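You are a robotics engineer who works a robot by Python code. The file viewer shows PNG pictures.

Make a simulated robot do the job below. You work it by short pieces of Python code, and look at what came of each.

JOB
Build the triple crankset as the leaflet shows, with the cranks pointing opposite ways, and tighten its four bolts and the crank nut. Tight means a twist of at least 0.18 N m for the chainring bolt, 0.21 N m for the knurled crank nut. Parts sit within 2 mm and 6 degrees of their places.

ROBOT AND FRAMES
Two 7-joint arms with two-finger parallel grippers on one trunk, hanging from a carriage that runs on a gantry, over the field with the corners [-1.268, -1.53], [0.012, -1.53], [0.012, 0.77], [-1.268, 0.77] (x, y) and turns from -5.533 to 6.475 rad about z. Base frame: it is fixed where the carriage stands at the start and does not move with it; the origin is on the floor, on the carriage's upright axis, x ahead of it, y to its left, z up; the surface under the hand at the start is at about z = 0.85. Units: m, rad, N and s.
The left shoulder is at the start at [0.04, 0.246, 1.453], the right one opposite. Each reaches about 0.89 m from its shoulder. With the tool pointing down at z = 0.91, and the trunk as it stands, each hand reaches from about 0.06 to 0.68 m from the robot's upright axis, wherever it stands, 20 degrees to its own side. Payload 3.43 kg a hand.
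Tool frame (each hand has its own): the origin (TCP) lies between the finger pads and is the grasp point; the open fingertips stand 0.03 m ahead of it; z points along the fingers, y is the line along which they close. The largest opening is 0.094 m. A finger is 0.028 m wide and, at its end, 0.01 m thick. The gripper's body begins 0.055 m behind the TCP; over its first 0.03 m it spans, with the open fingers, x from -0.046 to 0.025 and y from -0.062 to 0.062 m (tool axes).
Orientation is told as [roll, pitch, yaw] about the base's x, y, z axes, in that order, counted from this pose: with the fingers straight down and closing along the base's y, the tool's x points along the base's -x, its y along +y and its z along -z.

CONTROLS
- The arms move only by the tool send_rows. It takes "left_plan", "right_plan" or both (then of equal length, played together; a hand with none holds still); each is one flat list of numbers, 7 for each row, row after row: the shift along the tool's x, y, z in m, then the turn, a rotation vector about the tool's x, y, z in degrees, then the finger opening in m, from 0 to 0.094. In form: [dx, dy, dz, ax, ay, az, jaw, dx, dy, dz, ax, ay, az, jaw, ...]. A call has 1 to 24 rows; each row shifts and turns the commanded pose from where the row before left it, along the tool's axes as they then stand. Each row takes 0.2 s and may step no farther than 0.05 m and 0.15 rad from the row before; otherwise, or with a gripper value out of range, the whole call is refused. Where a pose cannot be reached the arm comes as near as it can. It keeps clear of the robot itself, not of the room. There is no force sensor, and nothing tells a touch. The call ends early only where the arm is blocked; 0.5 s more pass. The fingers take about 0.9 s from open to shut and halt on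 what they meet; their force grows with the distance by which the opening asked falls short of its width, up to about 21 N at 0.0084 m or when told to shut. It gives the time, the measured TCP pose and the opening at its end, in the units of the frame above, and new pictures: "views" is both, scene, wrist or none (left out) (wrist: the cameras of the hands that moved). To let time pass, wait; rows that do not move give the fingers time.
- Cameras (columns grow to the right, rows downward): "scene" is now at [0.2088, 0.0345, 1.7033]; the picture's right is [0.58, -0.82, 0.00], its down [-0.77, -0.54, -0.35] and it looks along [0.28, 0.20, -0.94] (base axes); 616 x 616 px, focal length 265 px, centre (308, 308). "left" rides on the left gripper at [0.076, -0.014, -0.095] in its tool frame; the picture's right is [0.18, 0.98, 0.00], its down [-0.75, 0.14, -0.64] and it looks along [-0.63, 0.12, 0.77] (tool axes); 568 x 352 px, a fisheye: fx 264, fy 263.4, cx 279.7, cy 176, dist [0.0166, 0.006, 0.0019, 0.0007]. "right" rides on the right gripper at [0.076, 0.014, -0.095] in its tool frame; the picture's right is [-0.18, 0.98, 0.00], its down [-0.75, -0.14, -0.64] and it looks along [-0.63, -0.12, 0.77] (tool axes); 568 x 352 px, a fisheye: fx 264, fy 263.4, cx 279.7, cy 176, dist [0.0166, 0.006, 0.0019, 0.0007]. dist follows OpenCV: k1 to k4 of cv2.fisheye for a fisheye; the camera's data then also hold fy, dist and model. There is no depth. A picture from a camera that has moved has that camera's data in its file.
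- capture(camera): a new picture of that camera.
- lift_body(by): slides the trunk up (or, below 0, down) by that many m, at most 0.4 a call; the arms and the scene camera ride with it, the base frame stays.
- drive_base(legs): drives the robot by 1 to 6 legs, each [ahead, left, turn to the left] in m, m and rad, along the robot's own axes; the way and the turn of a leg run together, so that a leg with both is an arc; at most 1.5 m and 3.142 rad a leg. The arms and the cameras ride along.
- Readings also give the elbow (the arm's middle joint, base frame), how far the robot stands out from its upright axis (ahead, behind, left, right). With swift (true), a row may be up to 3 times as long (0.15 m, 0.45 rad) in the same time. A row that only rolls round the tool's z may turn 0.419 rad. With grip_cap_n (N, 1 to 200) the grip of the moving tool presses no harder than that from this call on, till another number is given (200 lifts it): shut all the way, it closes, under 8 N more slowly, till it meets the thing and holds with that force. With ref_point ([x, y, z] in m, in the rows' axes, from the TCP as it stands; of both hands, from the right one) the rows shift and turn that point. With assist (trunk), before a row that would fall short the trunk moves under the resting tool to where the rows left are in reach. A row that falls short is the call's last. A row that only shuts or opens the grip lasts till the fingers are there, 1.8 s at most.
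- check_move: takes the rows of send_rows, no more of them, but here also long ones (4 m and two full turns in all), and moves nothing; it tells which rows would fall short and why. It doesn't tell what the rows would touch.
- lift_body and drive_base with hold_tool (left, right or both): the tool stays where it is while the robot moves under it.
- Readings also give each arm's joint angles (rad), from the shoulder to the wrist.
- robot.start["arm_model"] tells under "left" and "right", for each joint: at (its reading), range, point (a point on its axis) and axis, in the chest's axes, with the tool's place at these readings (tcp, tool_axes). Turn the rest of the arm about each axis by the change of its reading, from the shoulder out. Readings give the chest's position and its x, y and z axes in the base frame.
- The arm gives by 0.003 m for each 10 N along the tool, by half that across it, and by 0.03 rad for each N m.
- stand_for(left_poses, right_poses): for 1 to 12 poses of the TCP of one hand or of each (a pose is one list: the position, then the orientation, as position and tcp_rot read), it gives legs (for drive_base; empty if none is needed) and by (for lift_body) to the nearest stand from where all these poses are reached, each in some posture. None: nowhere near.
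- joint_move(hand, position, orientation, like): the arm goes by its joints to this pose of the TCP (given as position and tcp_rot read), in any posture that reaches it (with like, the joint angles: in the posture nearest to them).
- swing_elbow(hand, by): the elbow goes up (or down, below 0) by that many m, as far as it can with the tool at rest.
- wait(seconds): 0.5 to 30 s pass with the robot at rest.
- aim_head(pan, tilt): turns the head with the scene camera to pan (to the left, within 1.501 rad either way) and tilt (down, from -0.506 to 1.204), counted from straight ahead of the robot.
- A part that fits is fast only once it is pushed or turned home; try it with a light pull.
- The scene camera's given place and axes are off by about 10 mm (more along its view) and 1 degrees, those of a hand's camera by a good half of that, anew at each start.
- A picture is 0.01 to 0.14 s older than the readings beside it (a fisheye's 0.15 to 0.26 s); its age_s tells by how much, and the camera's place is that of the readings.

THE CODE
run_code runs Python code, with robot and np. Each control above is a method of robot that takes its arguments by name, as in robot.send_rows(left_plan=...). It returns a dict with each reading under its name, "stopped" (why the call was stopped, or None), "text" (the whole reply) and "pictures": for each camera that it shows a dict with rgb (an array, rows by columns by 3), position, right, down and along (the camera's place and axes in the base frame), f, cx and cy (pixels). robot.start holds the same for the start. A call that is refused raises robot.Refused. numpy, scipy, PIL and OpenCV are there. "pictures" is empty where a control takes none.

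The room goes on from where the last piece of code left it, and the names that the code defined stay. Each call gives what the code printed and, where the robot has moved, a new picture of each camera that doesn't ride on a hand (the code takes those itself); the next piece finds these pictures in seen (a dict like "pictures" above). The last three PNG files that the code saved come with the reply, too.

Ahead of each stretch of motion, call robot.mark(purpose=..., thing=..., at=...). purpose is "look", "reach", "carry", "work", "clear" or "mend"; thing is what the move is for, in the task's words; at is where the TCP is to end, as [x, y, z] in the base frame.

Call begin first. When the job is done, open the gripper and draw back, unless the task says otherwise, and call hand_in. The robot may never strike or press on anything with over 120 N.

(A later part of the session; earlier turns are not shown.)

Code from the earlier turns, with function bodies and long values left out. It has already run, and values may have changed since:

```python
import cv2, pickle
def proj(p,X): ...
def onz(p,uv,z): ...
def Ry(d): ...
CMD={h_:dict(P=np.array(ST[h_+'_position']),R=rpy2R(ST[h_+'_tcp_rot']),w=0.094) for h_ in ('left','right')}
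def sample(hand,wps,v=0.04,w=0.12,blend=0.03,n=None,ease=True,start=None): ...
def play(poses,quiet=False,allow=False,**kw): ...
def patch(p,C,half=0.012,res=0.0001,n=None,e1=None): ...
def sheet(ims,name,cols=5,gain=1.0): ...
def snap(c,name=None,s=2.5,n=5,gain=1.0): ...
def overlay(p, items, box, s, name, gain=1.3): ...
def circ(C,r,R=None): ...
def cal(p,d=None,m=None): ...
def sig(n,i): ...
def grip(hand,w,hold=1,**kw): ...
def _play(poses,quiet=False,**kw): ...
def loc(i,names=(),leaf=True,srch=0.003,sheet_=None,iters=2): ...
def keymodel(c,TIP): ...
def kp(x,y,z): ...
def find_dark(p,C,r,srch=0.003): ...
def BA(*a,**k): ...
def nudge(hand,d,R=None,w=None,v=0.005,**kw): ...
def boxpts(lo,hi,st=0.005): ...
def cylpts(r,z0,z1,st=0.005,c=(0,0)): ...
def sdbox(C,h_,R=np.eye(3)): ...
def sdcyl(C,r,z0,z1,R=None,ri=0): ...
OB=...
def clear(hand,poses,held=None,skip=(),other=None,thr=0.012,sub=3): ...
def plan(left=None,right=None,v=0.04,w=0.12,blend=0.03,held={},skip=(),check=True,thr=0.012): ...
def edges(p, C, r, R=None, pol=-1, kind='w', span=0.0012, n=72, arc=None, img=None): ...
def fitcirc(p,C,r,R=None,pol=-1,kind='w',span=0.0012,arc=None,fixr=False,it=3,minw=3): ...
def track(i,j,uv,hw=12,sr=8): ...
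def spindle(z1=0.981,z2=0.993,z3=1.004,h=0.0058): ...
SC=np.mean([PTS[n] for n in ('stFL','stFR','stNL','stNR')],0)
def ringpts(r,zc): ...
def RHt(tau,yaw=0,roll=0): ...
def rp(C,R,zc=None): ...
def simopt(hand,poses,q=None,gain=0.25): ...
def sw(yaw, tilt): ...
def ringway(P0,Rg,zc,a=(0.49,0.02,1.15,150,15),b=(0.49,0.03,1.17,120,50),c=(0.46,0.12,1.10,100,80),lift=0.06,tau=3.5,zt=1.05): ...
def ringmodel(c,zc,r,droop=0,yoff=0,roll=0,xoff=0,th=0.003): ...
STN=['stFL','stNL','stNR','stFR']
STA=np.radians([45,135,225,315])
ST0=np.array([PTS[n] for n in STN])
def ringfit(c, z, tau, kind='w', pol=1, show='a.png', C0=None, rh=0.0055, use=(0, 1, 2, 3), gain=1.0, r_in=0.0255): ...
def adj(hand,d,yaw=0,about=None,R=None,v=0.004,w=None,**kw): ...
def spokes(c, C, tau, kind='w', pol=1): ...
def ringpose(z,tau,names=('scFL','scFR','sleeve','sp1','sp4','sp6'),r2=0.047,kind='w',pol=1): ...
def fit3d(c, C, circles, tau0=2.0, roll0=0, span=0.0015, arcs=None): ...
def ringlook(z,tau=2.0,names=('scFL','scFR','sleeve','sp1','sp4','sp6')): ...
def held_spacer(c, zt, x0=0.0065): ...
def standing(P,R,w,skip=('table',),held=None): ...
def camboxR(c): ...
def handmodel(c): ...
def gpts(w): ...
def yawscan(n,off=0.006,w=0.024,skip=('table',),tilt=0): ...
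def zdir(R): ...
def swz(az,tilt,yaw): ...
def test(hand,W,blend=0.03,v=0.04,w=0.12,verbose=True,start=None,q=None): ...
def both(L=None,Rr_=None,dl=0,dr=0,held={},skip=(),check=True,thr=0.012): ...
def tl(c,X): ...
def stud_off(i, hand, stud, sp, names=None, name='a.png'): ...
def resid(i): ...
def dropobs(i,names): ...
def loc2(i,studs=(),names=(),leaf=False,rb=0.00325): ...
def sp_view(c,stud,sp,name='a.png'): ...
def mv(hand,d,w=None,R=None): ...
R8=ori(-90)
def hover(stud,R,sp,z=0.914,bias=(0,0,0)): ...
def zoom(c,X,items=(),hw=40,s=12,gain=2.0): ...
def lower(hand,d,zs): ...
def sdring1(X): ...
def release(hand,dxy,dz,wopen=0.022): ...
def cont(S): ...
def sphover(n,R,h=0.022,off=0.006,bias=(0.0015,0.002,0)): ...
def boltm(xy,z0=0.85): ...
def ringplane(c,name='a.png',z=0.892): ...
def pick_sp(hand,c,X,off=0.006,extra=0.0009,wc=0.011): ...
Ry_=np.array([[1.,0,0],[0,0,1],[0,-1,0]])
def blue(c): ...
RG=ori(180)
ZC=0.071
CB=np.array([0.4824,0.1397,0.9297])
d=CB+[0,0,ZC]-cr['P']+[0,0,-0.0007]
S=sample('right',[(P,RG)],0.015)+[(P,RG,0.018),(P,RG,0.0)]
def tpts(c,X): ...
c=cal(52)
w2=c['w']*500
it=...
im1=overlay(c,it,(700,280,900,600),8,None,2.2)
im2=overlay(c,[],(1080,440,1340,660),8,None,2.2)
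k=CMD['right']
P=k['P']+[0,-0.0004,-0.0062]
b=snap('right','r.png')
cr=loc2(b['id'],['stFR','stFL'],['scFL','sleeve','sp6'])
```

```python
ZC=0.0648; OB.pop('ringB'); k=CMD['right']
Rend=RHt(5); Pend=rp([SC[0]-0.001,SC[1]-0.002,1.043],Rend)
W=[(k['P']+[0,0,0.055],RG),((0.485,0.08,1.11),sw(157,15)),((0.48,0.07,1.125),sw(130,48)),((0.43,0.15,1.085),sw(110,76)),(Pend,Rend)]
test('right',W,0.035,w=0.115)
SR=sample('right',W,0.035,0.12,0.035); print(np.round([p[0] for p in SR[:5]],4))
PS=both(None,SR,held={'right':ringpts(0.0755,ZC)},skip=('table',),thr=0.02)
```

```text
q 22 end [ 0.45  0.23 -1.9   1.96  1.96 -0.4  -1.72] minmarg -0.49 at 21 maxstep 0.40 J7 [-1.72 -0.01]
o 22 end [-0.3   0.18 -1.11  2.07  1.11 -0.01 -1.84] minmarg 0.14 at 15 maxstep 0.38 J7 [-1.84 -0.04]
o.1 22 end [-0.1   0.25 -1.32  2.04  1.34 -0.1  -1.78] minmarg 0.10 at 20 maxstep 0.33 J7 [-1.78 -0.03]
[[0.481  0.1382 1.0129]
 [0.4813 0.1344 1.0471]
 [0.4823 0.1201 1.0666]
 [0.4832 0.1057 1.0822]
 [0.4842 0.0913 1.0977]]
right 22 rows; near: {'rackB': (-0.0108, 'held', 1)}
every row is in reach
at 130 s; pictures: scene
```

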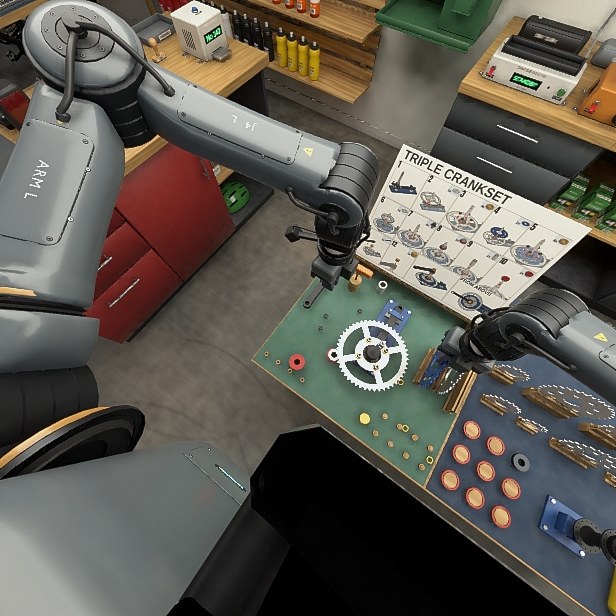

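```python
lift=[(k['P']+[0,0,z],RG,0.0) for z in (0.007,0.021,0.040)]
SR=lift+sample('right',[(k['P']+[0,-0.002,0.062],RG)]+W[1:],0.035,0.12,0.035,start=cont(lift),ease=True); print(len(SR))
PS=both(None,SR,held={'right':ringpts(0.0755,ZC)},skip=('table',),thr=0.02,check=False)
robot.mark(purpose='carry',thing='blue chainring over the spindle',at=[float(x) for x in Pend])
r=play(PS)
b=snap('right','r.png'); a=snap('left','l.png')
```

```text
24
right 24 rows; near: {'rackB': (-0.0108, 'held', 2)}
right t 134.9 P [0.3531, 0.2847, 1.0493] w 0.007 err mm [1.3 2.7 0.7] deg [0.06 0.2  0.24] q [-0.014, 0.265, -1.405, 2.028, 1.436, -0.148, -1.756] cz 1.3729
shot 80 right
shot 81 left
at 135 s; pictures: scene, r.png, l.png
```

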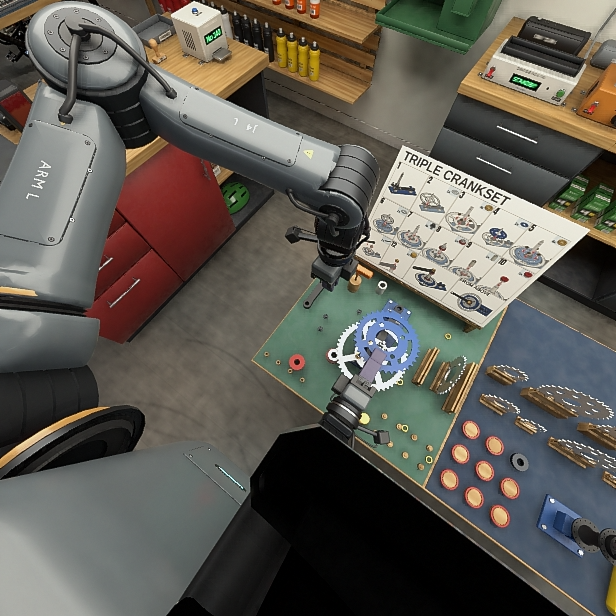

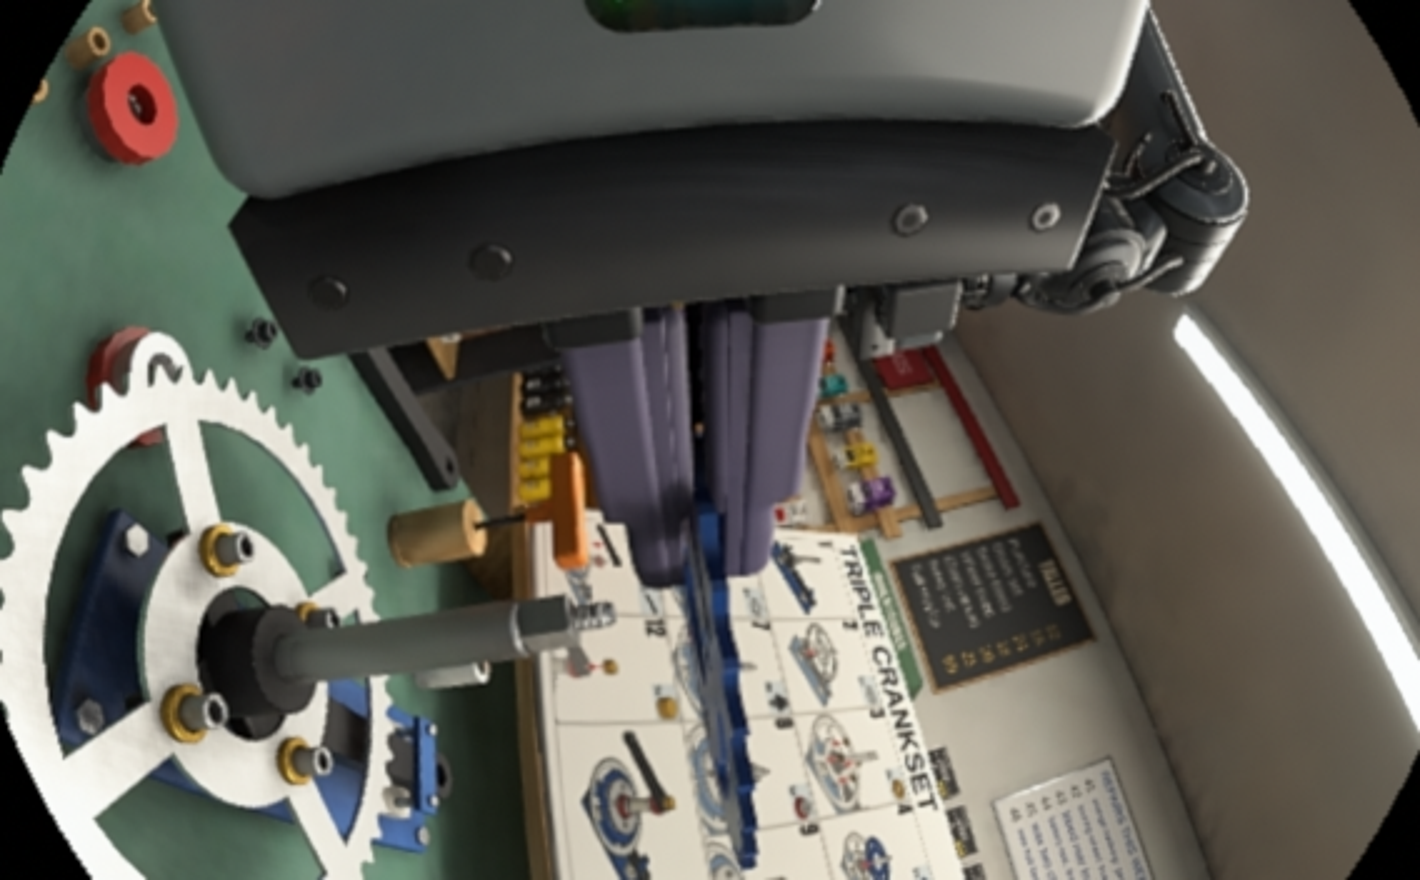

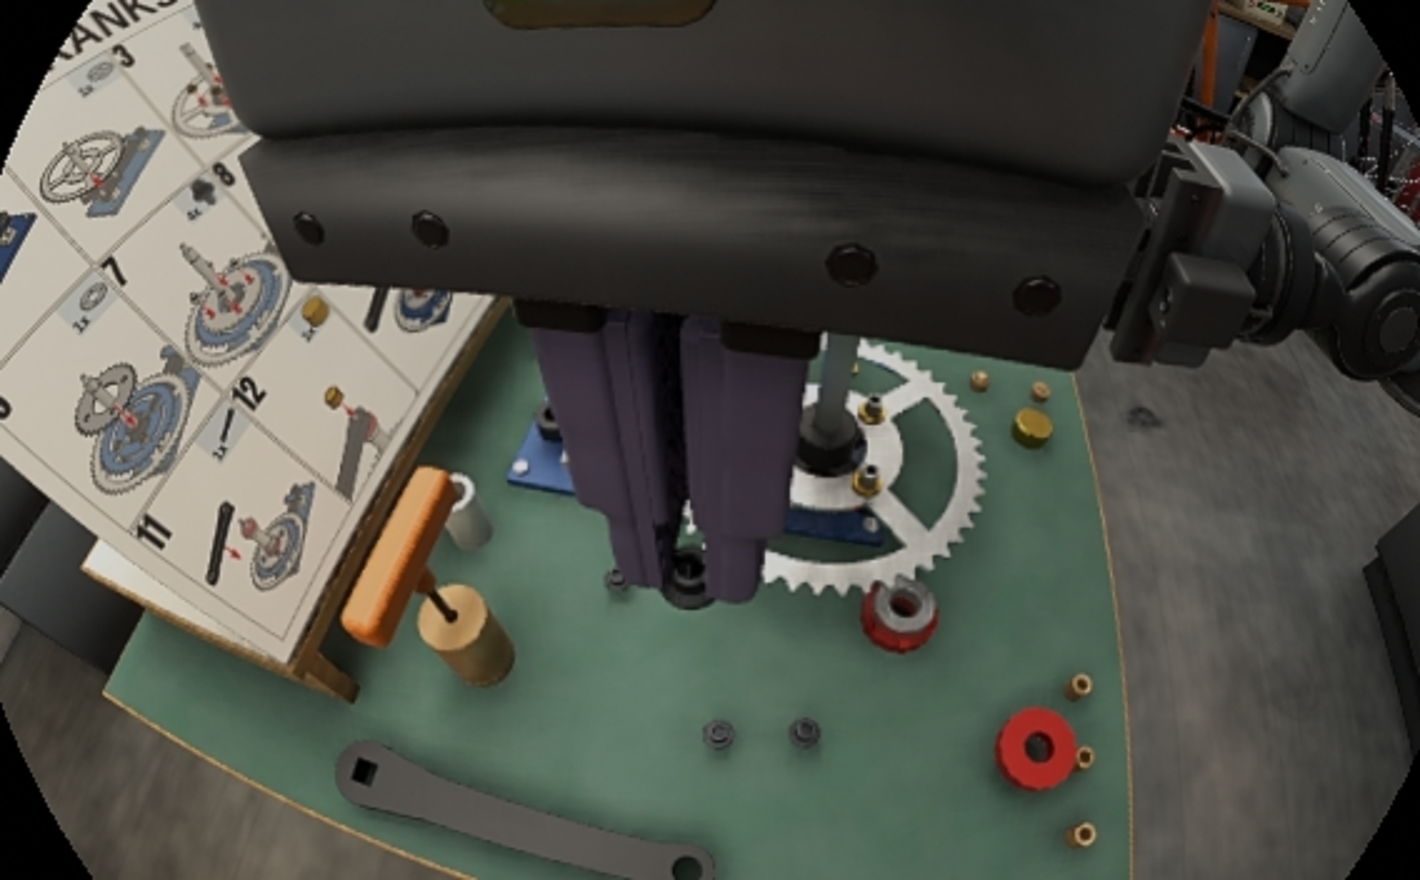

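```python
cr=loc2(80,['stNL','stNR','stFR'],['scNL','scNR'],leaf=True); print(cr['P'], np.round((cr['P']+cr['R']@[0,0,ZC]-SC)*1000,1))
it=lambda c:[(c['P']+circ([0,dy,ZC],0.0755,Ry_)@c['R'].T,(255,255,0)) for dy in (-0.0015,0.0015)]
sheet([overlay(cal(i),it(cal(i)),(640,480,800,880),6,None,1.5) for i in (79,80)],'a.png',2)
R6=RHt(6); Plow=rp([SC[0]-0.001,SC[1]-0.002,0.9145],R6)
OBS8=np.array([0.43,0.265,1.074])
SR=sample('right',[(Plow+[0,0,0.03],R6),(Plow,R6)],0.02,0.1,0.01)
SL=sample('left',[(OBS8+[0.003,0.03,0.012],R8),(OBS8,R8)],0.035,0.1,0.03); print(len(SR),len(SL))
BOLTH=cylpts(0.0075,0.028,0.043,0.003,(0.0068,0))
PS=both(SL,SR,dl=4,held={'right':ringpts(0.0755,ZC),'left':BOLTH},skip=('table',),thr=0.012)
```

```text
loc 80 25 rms 0.19 max 0.38 L30 d [-1.5 -1.  -0.4  1.  -0.7  0.1] true-cmd [-0.4  1.9  0.6] [2.1 2.5 3.8]
{'stNL': [-0.12, 0.24], 'stNR': [0.1, -0.07], 'stFR': [-0.02, -0.04], 'scNL': [0.02, -0.27], 'scNR': [-0.11, -0.23]}
[0.3514 0.2839 1.0492] [ -1.4   0.1 136.4]
8 7
left 11 rows; near: {}
right 11 rows; near: {'hub': (0.0068, 'held', 8), 'stFL': (0.0035, 'held', 11), 'stFR': (0.0032, 'held', 8), 'stNR': (0.0091, 'held', 11), 'stNL': (0.0088, 'held', 11)}
every row is in reach
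at 135 s; pictures: scene, a.png
```

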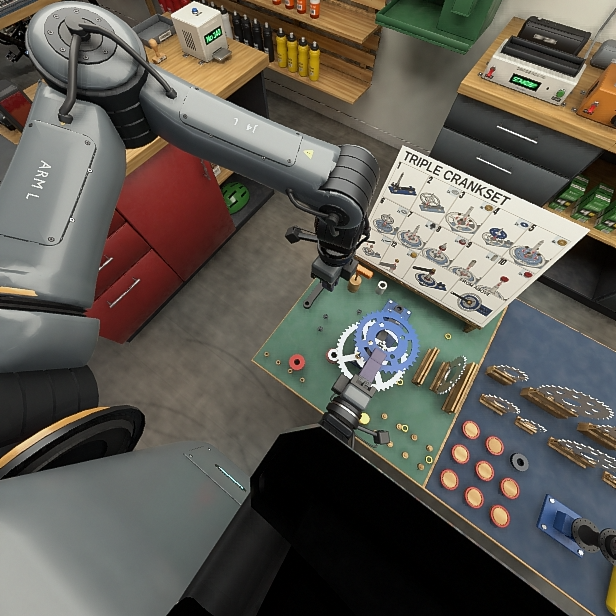

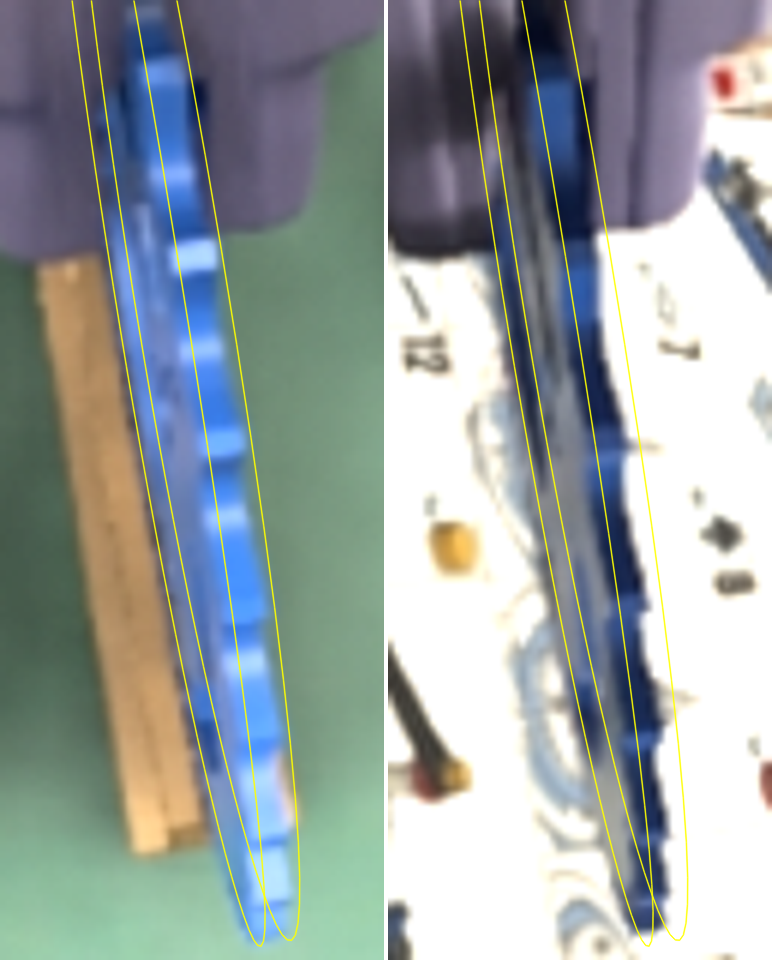

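```python
R6=RHt(5.2); Plow=rp([SC[0]+0.0003,SC[1]-0.002,0.9147],R6)
SR=sample('right',[(Plow+[0,0,0.03],R6),(Plow,R6)],0.02,0.1,0.01)
PS=both(SL,SR,dl=3,held={'right':ringpts(0.0755,ZC),'left':BOLTH},skip=('table',),thr=0.008,check=False)
robot.mark(purpose='carry',thing='blue chainring down to the studs',at=[float(x) for x in Plow])
r=play(PS)
b=snap('right','r.png'); a=snap('left','l.png')
```

```text
left 10 rows; near: {}
right 10 rows; near: {'stFL': (0.0041, 'held', 10), 'stFR': (0.0039, 'held', 10), 'hub': (0.0078, 'held', 10)}
left t 137.4 P [0.4327, 0.2622, 1.0737] w 0.008 err mm [ 2.7 -2.8 -0.3] deg [0.23 0.17 0.39] q [1.78, -0.007, -1.944, 1.592, -1.196, 0.204, 1.599] cz 1.3762
right t 137.4 P [0.3531, 0.2829, 0.9224] w 0.007 err mm [0.  0.9 1.8] deg [0.06 0.   0.24] q [-0.211, 0.175, -1.124, 1.607, 1.141, 0.105, -1.426] cz 1.3762
shot 82 right
shot 83 left
at 137 s; pictures: scene, r.png, l.png
```

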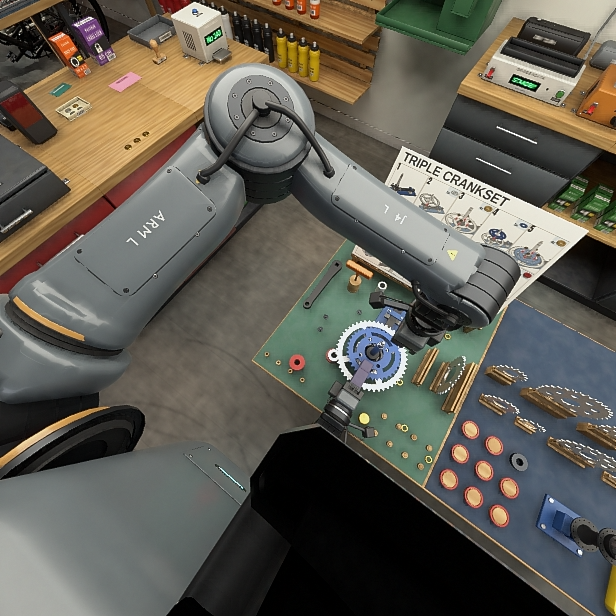

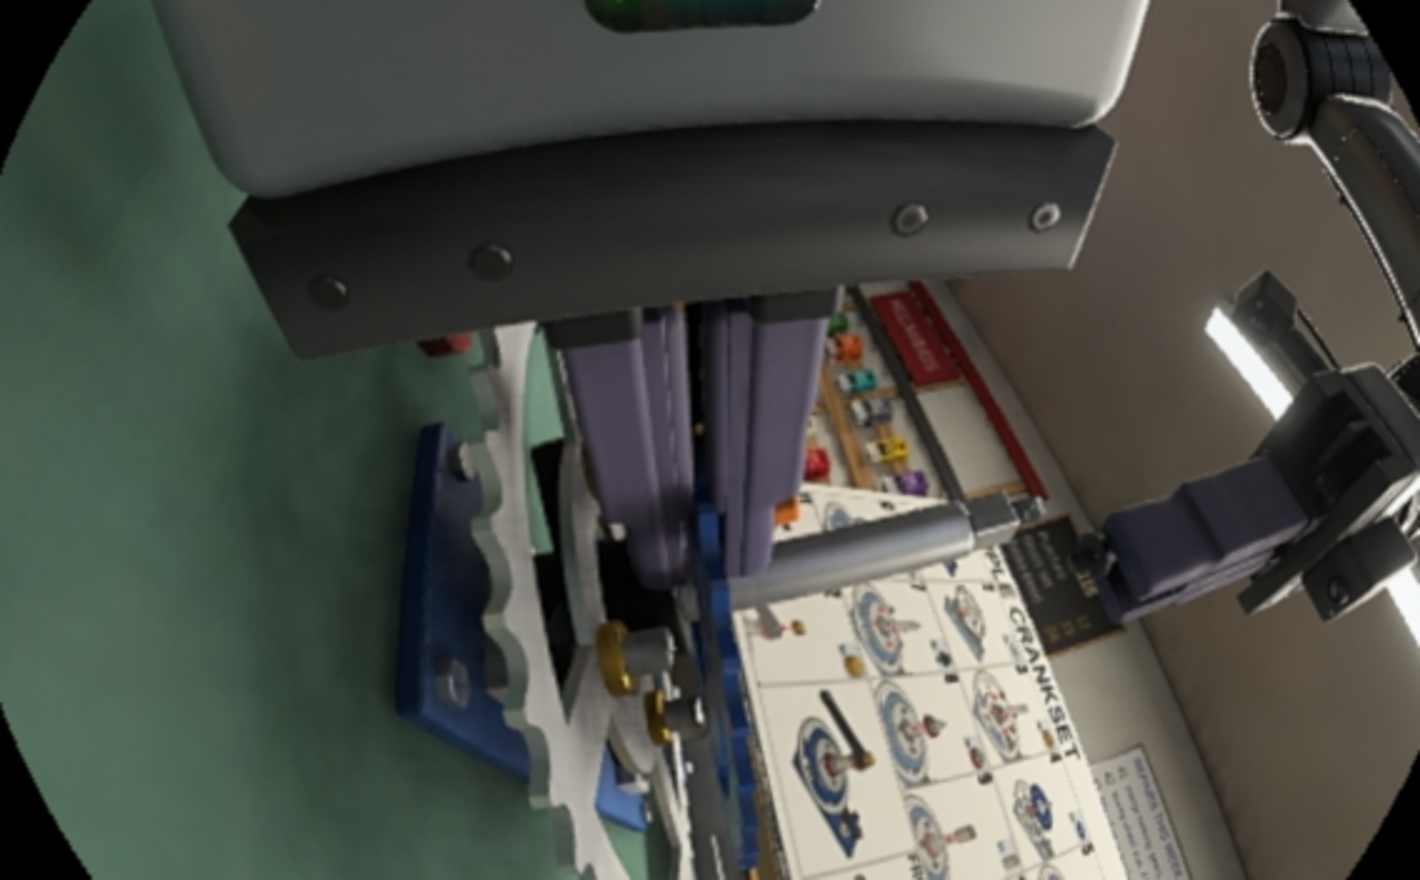

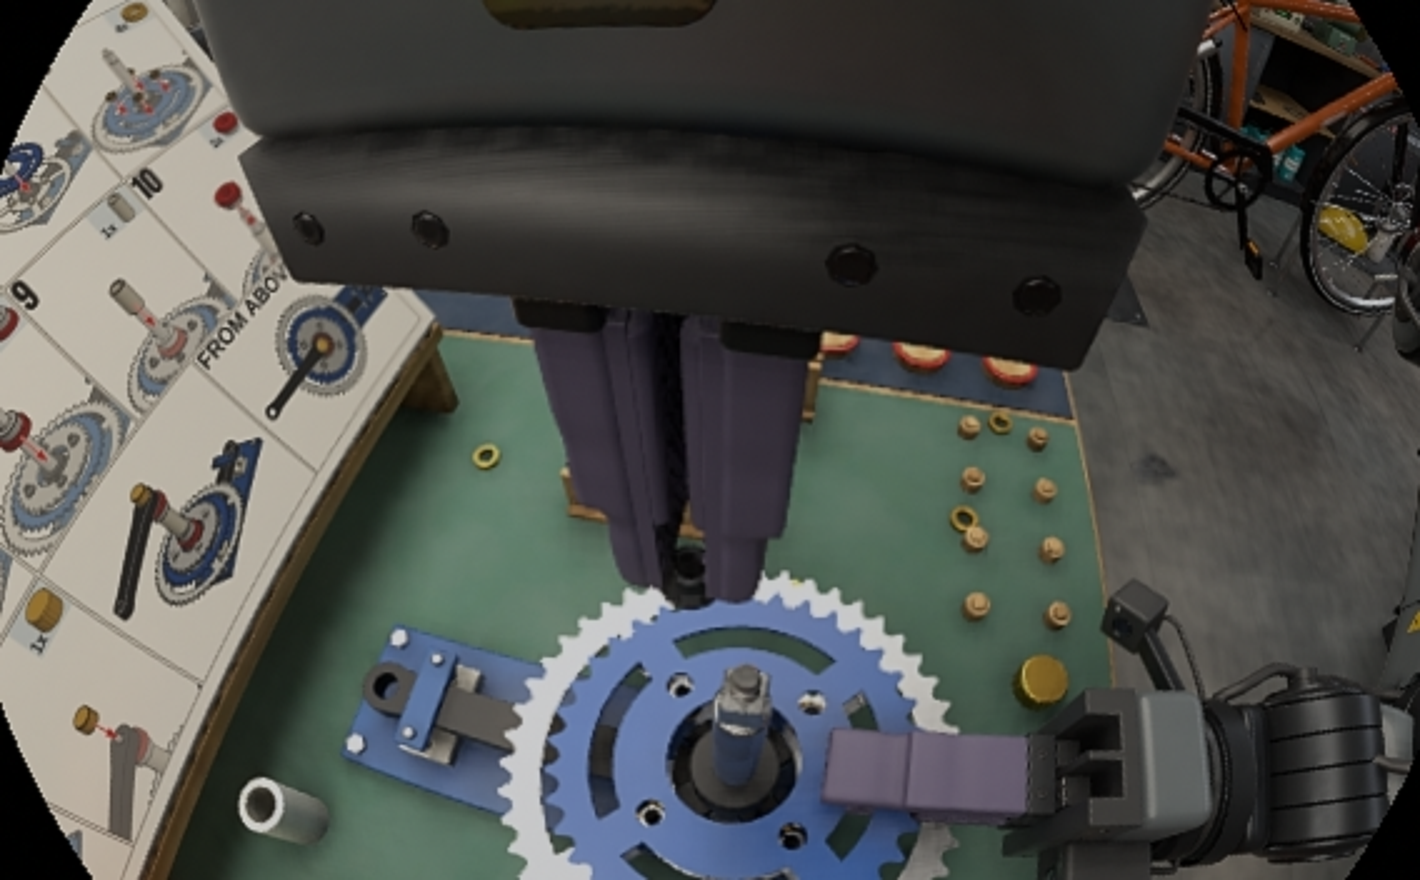

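```python
def ringmeas(il,ir,mask,droop=0.0013,tau=6.0,studs=STN,rnames=('stNR','stFR'),lnames=('scFL','scFR','sleeve','sp1','sp6'),show='a.png',rh=0.0054,gain=1.3):
    cr=loc2(ir,[],[],leaf=True); Cr=cr['P']+cr['R']@[0,droop,ZC]; print('from right cam: mid',np.round(Cr,4),'off',np.round((Cr-SC)*1000,2),'tau',round(np.degrees(np.arcsin(-cr['R'][2,2])),2),'roll',round(np.degrees(np.arcsin(-cr['R'][2,0])),2),'yaw',round(np.degrees(np.arctan2(cr['R'][1,2],cr['R'][0,2])),2))
    c=loc2(il,[],list(lnames),leaf=True); m=mask(c); Rr=Ry(tau); C=np.r_[Cr[:2],Cr[2]+0.0015]
    f=fitcirc(m,C,0.0255,Rr,1,'w',0.002); print('centre hole',np.round((f[0]-SC)*1000,2),round(f[1]*1000,2)); C=f[0]
    H=[];ims=[];raw=[];Sb=[]
    for k in range(4):
        X=C+Rr@np.array([0.038*np.cos(STA[k]),0.038*np.sin(STA[k]),0])
        f=fitcirc(m,X,rh,Rr,1,'w',0.0016,fixr=True); f=fitcirc(m,f[0],rh,Rr,1,'w',0.0008); H.append(f[0])
        g=fitcirc(c,ST0[k],0.00325,None,1,'w',0.0008,fixr=True); Sb.append(ST0[k] if g is None else g[0])
        print(STN[k],'hole-stud',np.round((f[0]-ST0[k])*1000,2),'r %.2f e %.2f'%(f[1]*1000,f[2]*1000),'bore-stud',np.round((Sb[-1]-ST0[k])*1000,2)[:2])
        im=np.clip(patch(c,ST0[k],0.009,0.00006)*gain,0,255).astype(np.uint8); raw.append(im.copy())
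        for XX,col in ((circ(f[0],f[1],Rr),(255,0,0)),(circ(ST0[k],0.0048),(0,255,0)),(circ(ST0[k],0.0032),(0,255,0))):
            Y=onz(c,proj(c,XX),ST0[k][2])-ST0[k]; cv2.polylines(im,[np.round((np.c_[-Y[:,1],-Y[:,0]]/0.00006+150)*16).astype(np.int32)],False,col,1,cv2.LINE_AA,4)
        ims.append(im)
    H=np.array(H); a_=H[:,:2]-H[:,:2].mean(0); b_=ST0[:,:2]-ST0[:,:2].mean(0)
    yaw=np.degrees(np.arctan2((b_[:,0]*a_[:,1]-b_[:,1]*a_[:,0]).sum(),(a_*b_).sum())); sc=np.linalg.norm(a_)/np.linalg.norm(b_)/(1+np.cos(np.radians(tau)))*2
    off=H.mean(0)-ST0.mean(0); print('offset mm',np.round(off*1000,2),'yaw %.2f'%yaw,'scale %.4f'%sc)
    sheet(ims+raw,show,4); return off,yaw,H,c,cr
off,yaw,H,cl,cr=ringmeas(83,82,blue)
```

```text
loc 82 26 rms 0.10 max 0.20 L8 d [-1.2 -0.1 -1.6  0.6  0.4  0.1] true-cmd [-0.7  0.9  0.3] [2.5 0.3 3.7]
{}
from right cam: mid [0.4168 0.2831 0.9137] off [-0.55 -0.89  6.7 ] tau 5.22 roll 0.14 yaw 0.23
loc 83 20 rms 0.09 max 0.18 L55 d [ 0.8  0.2 -0.2  0.5  0.5  0.1] true-cmd [ 3.2 -2.8 -1.3] [4.  2.8 7. ]
{'scFL': [0.05, 0.08], 'scFR': [0.05, -0.09], 'sp1': [0.03, 0.07], 'sleeve': [0.01, 0.03], 'sp6': [-0.09, 0.08]}
centre hole [ 1.02 -1.24  8.03] 25.66
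stFL hole-stud [ 0.64 -0.99  5.26] r 5.25 e 0.15 bore-stud [-0.02 -0.04]
stNL hole-stud [ 0.91 -1.43 10.87] r 4.94 e 0.11 bore-stud [ 0.04 -0.05]
stNR hole-stud [ 1.43 -1.19 10.83] r 4.92 e 0.11 bore-stud [0.2  0.23]
stFR hole-stud [ 1.2  -1.09  5.15] r 4.93 e 0.13 bore-stud [-0.09  0.18]
offset mm [ 1.04 -1.17  8.03] yaw 0.43 scale 0.9998
at 137 s; pictures: a.png
```

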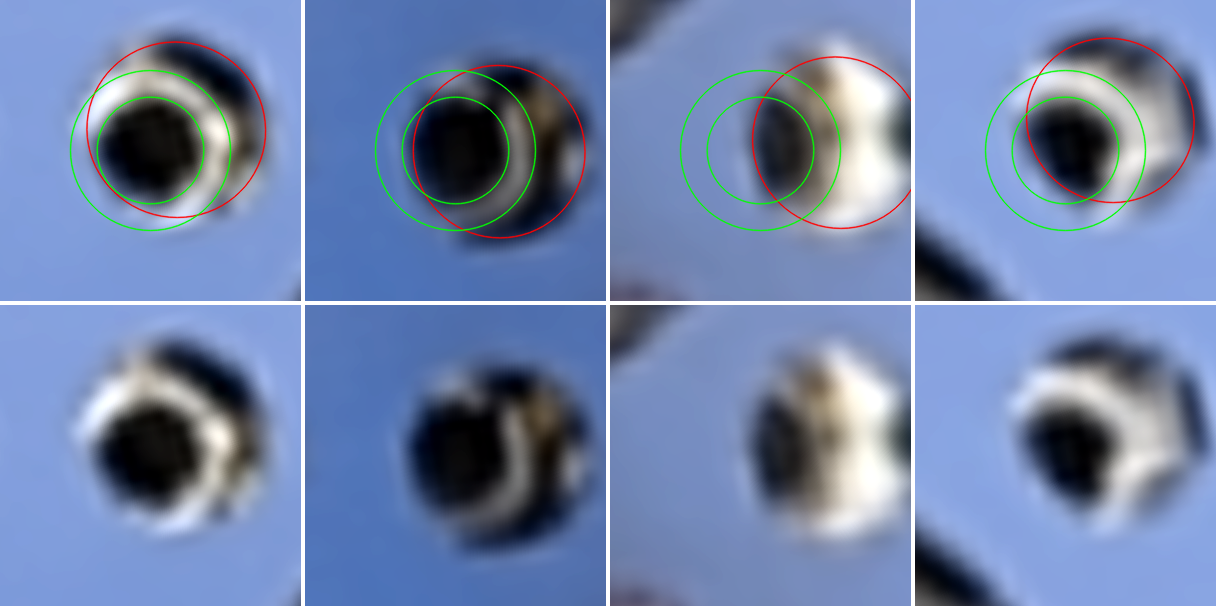

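```python
robot.mark(purpose='carry',thing='blue chainring: line the holes up with the studs',at=[float(x) for x in CMD['right']['P']+[-0.0009,0.0016,-0.001]])
adj('right',[-0.85,1.1,-1.0],-0.4)
b=snap('right'); a=snap('left'); off,yaw,H,cl,cr=ringmeas(a['id'],b['id'],blue)
```

```text
right t 138.0 P [0.3532, 0.2844, 0.9197] w 0.007 err mm [0.9 0.9 0.1] deg [0.06 0.17 0.18] q [-0.213, 0.159, -1.124, 1.593, 1.148, 0.108, -1.428] cz 1.3762
shot 84 right
shot 85 left
loc 84 24 rms 0.11 max 0.30 L36 d [-1.2  0.8 -0.3  1.5 -0.6  1.3] true-cmd [-0.5  2.2  0.1] [2.5 1.6 2.4]
{}
from right cam: mid [0.4162 0.2854 0.9124] off [-1.13  1.48  5.42] tau 5.29 roll 0.14 yaw -0.25
loc 85 20 rms 0.09 max 0.20 L15 d [ 0.8  0.4 -0.7  0.7  0.8  0.3] true-cmd [ 3.3 -2.6 -1.6] [2.9 2.  7.2]
{'scFL': [0.05, 0.13], 'scFR': [0.09, -0.06], 'sp1': [-0.02, 0.04], 'sleeve': [0.0, 0.03], 'sp6': [-0.04, 0.03]}
centre hole [0.49 1.1  6.75] 25.66
stFL hole-stud [0.42 1.14 3.95] r 5.02 e 0.11 bore-stud [-0.  -0.2]
stNL hole-stud [0.56 1.04 9.57] r 5.00 e 0.11 bore-stud [0.19 0.12]
stNR hole-stud [0.82 1.13 9.56] r 4.97 e 0.15 bore-stud [-0.02  0.18]
stFR hole-stud [0.13 1.06 3.92] r 5.00 e 0.10 bore-stud [ 0.33 -0.28]
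offset mm [0.48 1.09 6.75] yaw 0.01 scale 0.9988
at 138 s; pictures: scene, a.png
```

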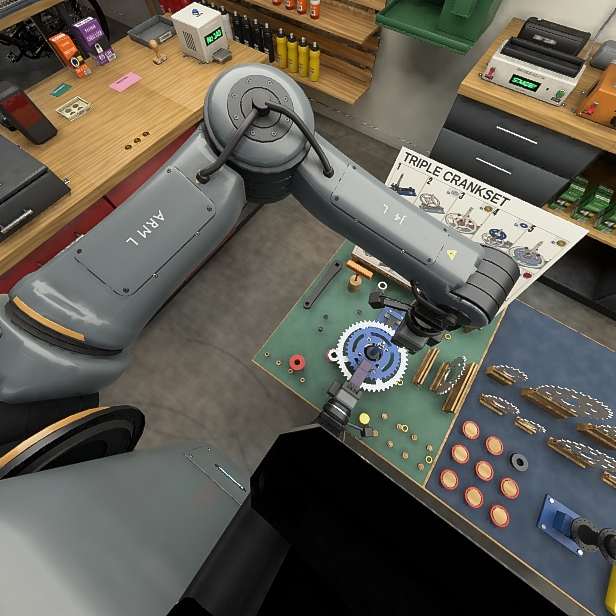

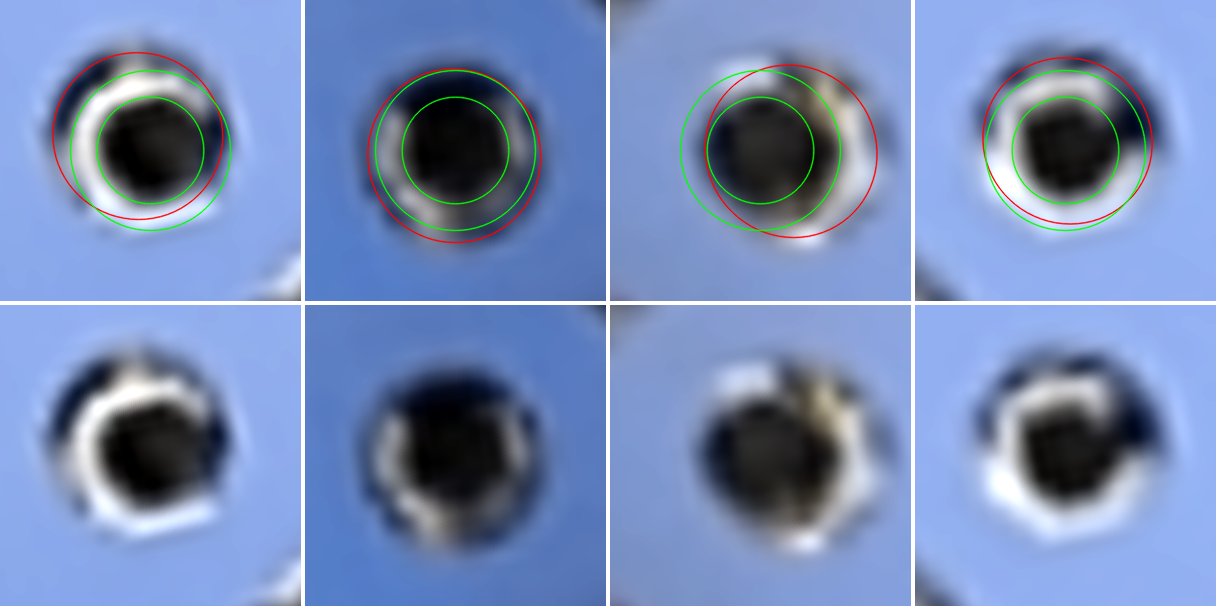

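```python
Rp=lower('right',(-0.0003,-0.0005),[-0.0004,-0.0012,-0.0024,-0.0038])
robot.mark(purpose='carry',thing='blue chainring onto the studs',at=[float(x) for x in Rp[-1][0]])
r=play({'right':Rp})
b=snap('right'); a=snap('left'); off,yaw,H,cl,cr=ringmeas(a['id'],b['id'],blue)
```

```text
right t 138.8 P [0.3534, 0.2857, 0.9174] w 0.007 err mm [1.4 2.7 1.6] deg [0.06 0.17 0.18] q [-0.213, 0.155, -1.121, 1.583, 1.147, 0.113, -1.421] cz 1.3762
shot 86 right
shot 87 left
loc 86 25 rms 0.12 max 0.29 L36 d [-1.6 -0.5  0.2  1.3 -2.3 -1. ] true-cmd [0.2 2.2 1.8] [2.6 0.1 2.2]
{}
from right cam: mid [0.4165 0.2849 0.9104] off [-0.81  0.95  3.4 ] tau 5.21 roll 0.15 yaw -0.26
loc 87 20 rms 0.09 max 0.18 L55 d [ 0.9  0.1 -0.5  0.5  0.6  0.3] true-cmd [ 3.4 -2.7 -1.4] [2.8 1.7 7.3]
{'scFL': [0.05, 0.02], 'scFR': [0.11, -0.15], 'sp1': [0.06, 0.11], 'sleeve': [0.01, 0.05], 'sp6': [-0.03, 0.09]}
centre hole [-0.02  0.36  4.82] 25.72
stFL hole-stud [0.05 0.39 2.01] r 5.09 e 0.08 bore-stud [0.01 0.05]
stNL hole-stud [0.08 0.4  7.64] r 5.06 e 0.10 bore-stud [-0.06 -0.06]
stNR hole-stud [0.45 0.6  7.62] r 5.10 e 0.12 bore-stud [-0.17 -0.7 ]
stFR hole-stud [-0.23  0.16  1.98] r 5.13 e 0.14 bore-stud [0.19 0.08]
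offset mm [0.09 0.39 4.81] yaw -0.09 scale 0.9996
at 139 s; pictures: scene, a.png
```

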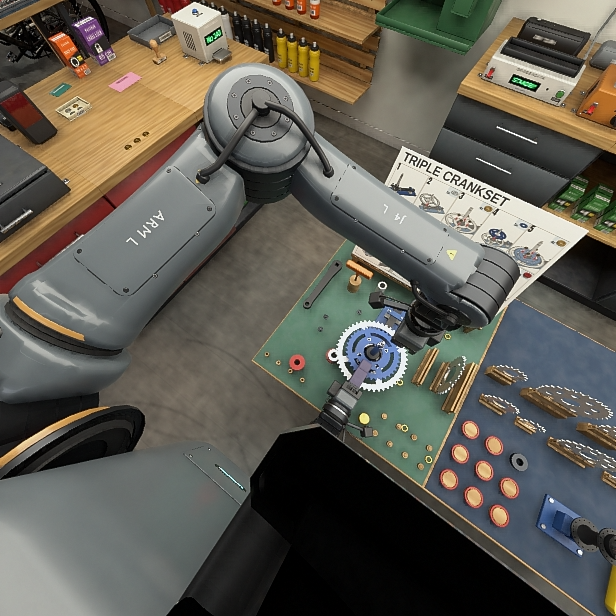

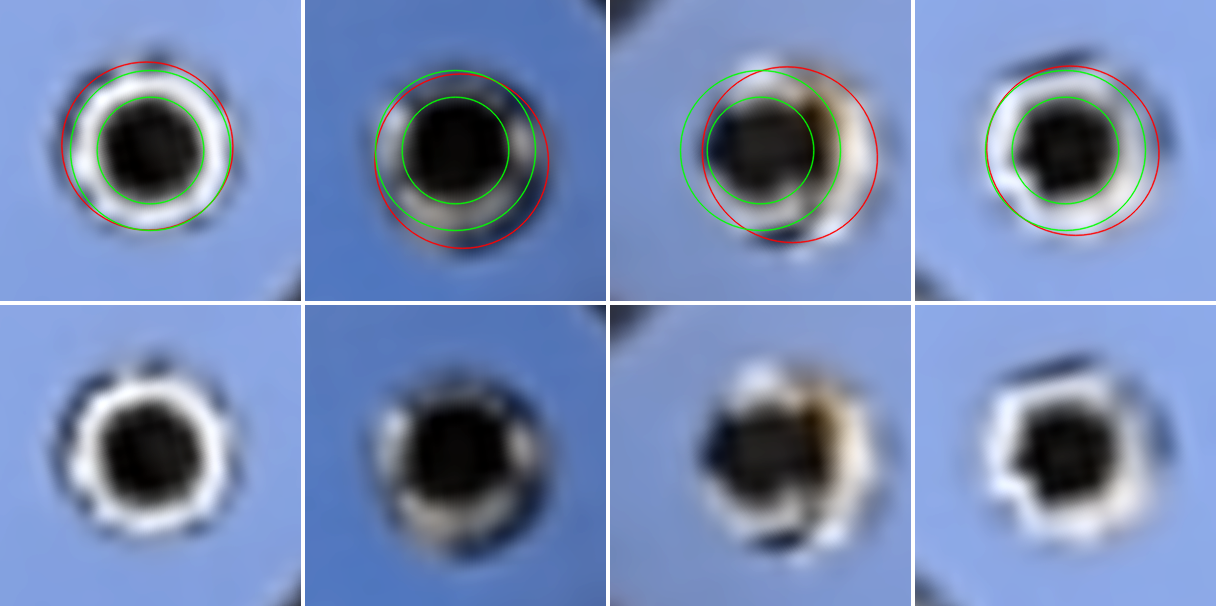

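```python
Rp=lower('right',(0,-0.0003),[-0.0012,-0.0028,-0.0043,-0.0056])
robot.mark(purpose='carry',thing='blue chainring onto the studs',at=[float(x) for x in Rp[-1][0]])
r=play({'right':Rp})
b=snap('right','r.png'); a=snap('left'); off,yaw,H,cl,cr=ringmeas(a['id'],b['id'],blue)
```

```text
right t 139.9 P [0.3521, 0.284, 0.9116] w 0.007 err mm [0.1 1.3 1.4] deg [0.06 0.17 0.18] q [-0.213, 0.152, -1.117, 1.559, 1.145, 0.124, -1.403] cz 1.3762
shot 88 right
shot 89 left
loc 88 24 rms 0.08 max 0.17 L17 d [-1.1  0.2  0.   1.  -0.8  0.1] true-cmd [-0.5  1.9  1.8] [3.  0.5 2.6]
{}
from right cam: mid [0.4158 0.2843 0.9047] off [-1.5   0.35 -2.25] tau 5.23 roll 0.17 yaw -0.23
loc 89 20 rms 0.08 max 0.18 L55 d [ 0.9 -0.1 -0.5  0.4  0.7  0.3] true-cmd [ 3.4 -2.8 -1.4] [2.7 1.8 7.2]
{'scFL': [0.03, 0.01], 'scFR': [0.02, -0.09], 'sp1': [0.04, 0.07], 'sleeve': [0.02, 0.05], 'sp6': [-0.01, 0.11]}
centre hole [-0.21  0.06 -0.88] 25.63
stFL hole-stud [ 0.11 -0.15 -3.73] r 5.21 e 0.12 bore-stud [-0.04 -0.01]
stNL hole-stud [0.03 0.04 1.92] r 5.10 e 0.11 bore-stud [0.02 0.04]
stNR hole-stud [0.22 0.22 1.91] r 5.05 e 0.11 bore-stud [0.02 0.08]
stFR hole-stud [ 0.24 -0.77 -3.8 ] r 5.32 e 0.14 bore-stud [0.1  0.01]
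offset mm [ 0.15 -0.16 -0.92] yaw -0.23 scale 1.0053
at 140 s; pictures: scene, r.png, a.png
```

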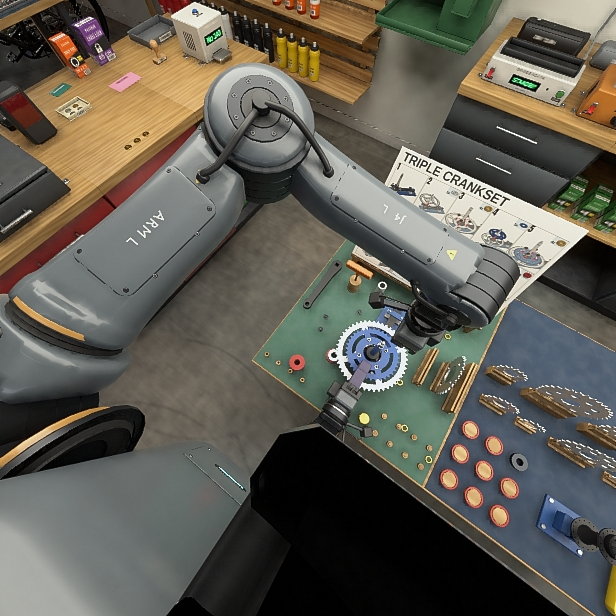

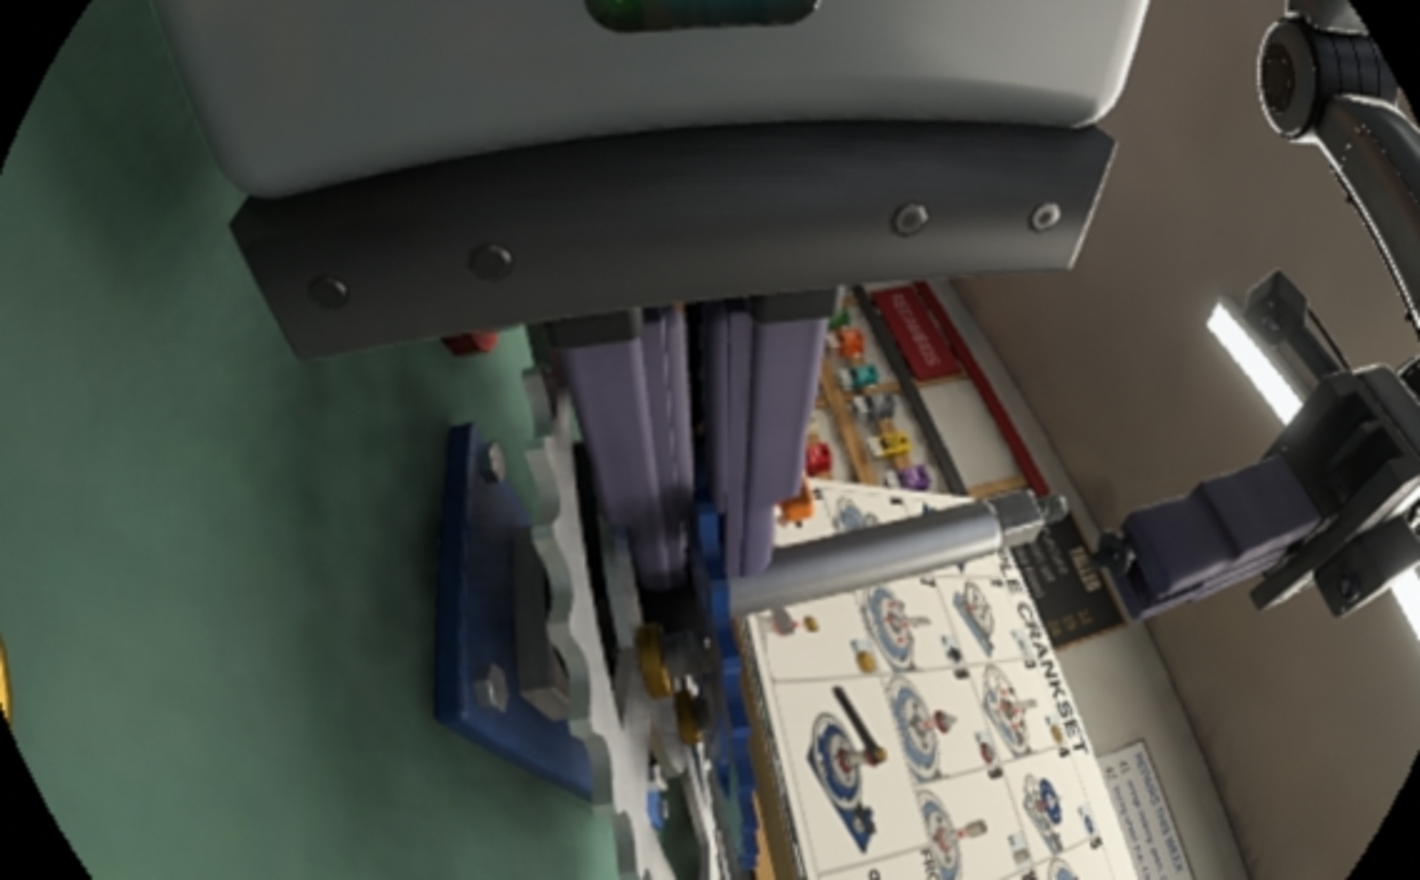

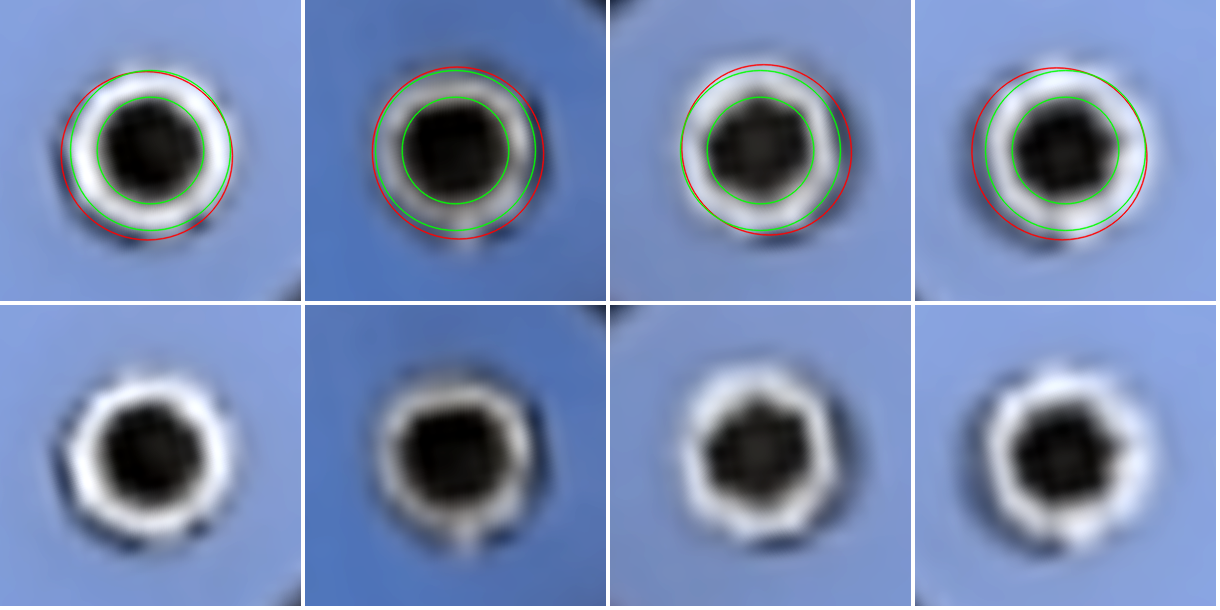

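```python
k=CMD['right']
Rp=[(k['P'],k['R'],0.0108)]+[(k['P']+np.array([-a_,0,z])/1000,k['R'],0.0108) for a_,z in ((3,1.2),(10,2.6),(19,3.8),(29,4.0),(39,4.0),(47,4.2),(52,6))]
robot.mark(purpose='clear',thing='blue chainring',at=[float(x) for x in Rp[-1][0]])
r=play({'right':Rp})
b=snap('right','r.png'); a=snap('left','l.png')
cl=loc2(a['id'],STN,['scFL','scFR','sleeve','sp1','sp6'],leaf=True)
x=fit3d(blue(cl),[SC[0],SC[1],0.899],[(0.0256,1,'w'),(0.047,-1,'w'),(0.0575,1,'w')],0.0)
```

```text
right t 141.8 P [0.3015, 0.2857, 0.9154] w 0.011 err mm [ 1.5  3.  -0.8] deg [0.12 0.17 0.18] q [-0.307, 0.171, -1.168, 1.614, 1.206, 0.195, -1.431] cz 1.3762
shot 90 right
shot 91 left
loc 91 24 rms 0.10 max 0.24 stFR d [ 0.9  0.2 -0.5  0.6  0.5  0.5] true-cmd [ 3.4 -2.6 -1.5] [2.8 1.7 7.5]
{'stFL': [0.0, 0.03], 'stNL': [0.03, 0.01], 'stNR': [0.05, 0.02], 'stFR': [-0.22, -0.1], 'scFL': [0.07, 0.07], 'scFR': [0.12, -0.11], 'sp1': [0.06, 0.11], 'sleeve': [0.01, 0.05], 'sp6': [-0.03, 0.09]}
C [0.4169 0.2841 0.8994] off [-0.42  0.08 -7.58] roll,tau [1.41 0.78] +- [0.03 0.03 0.17 0.18 0.22]
at 142 s; pictures: scene, r.png, l.png
```

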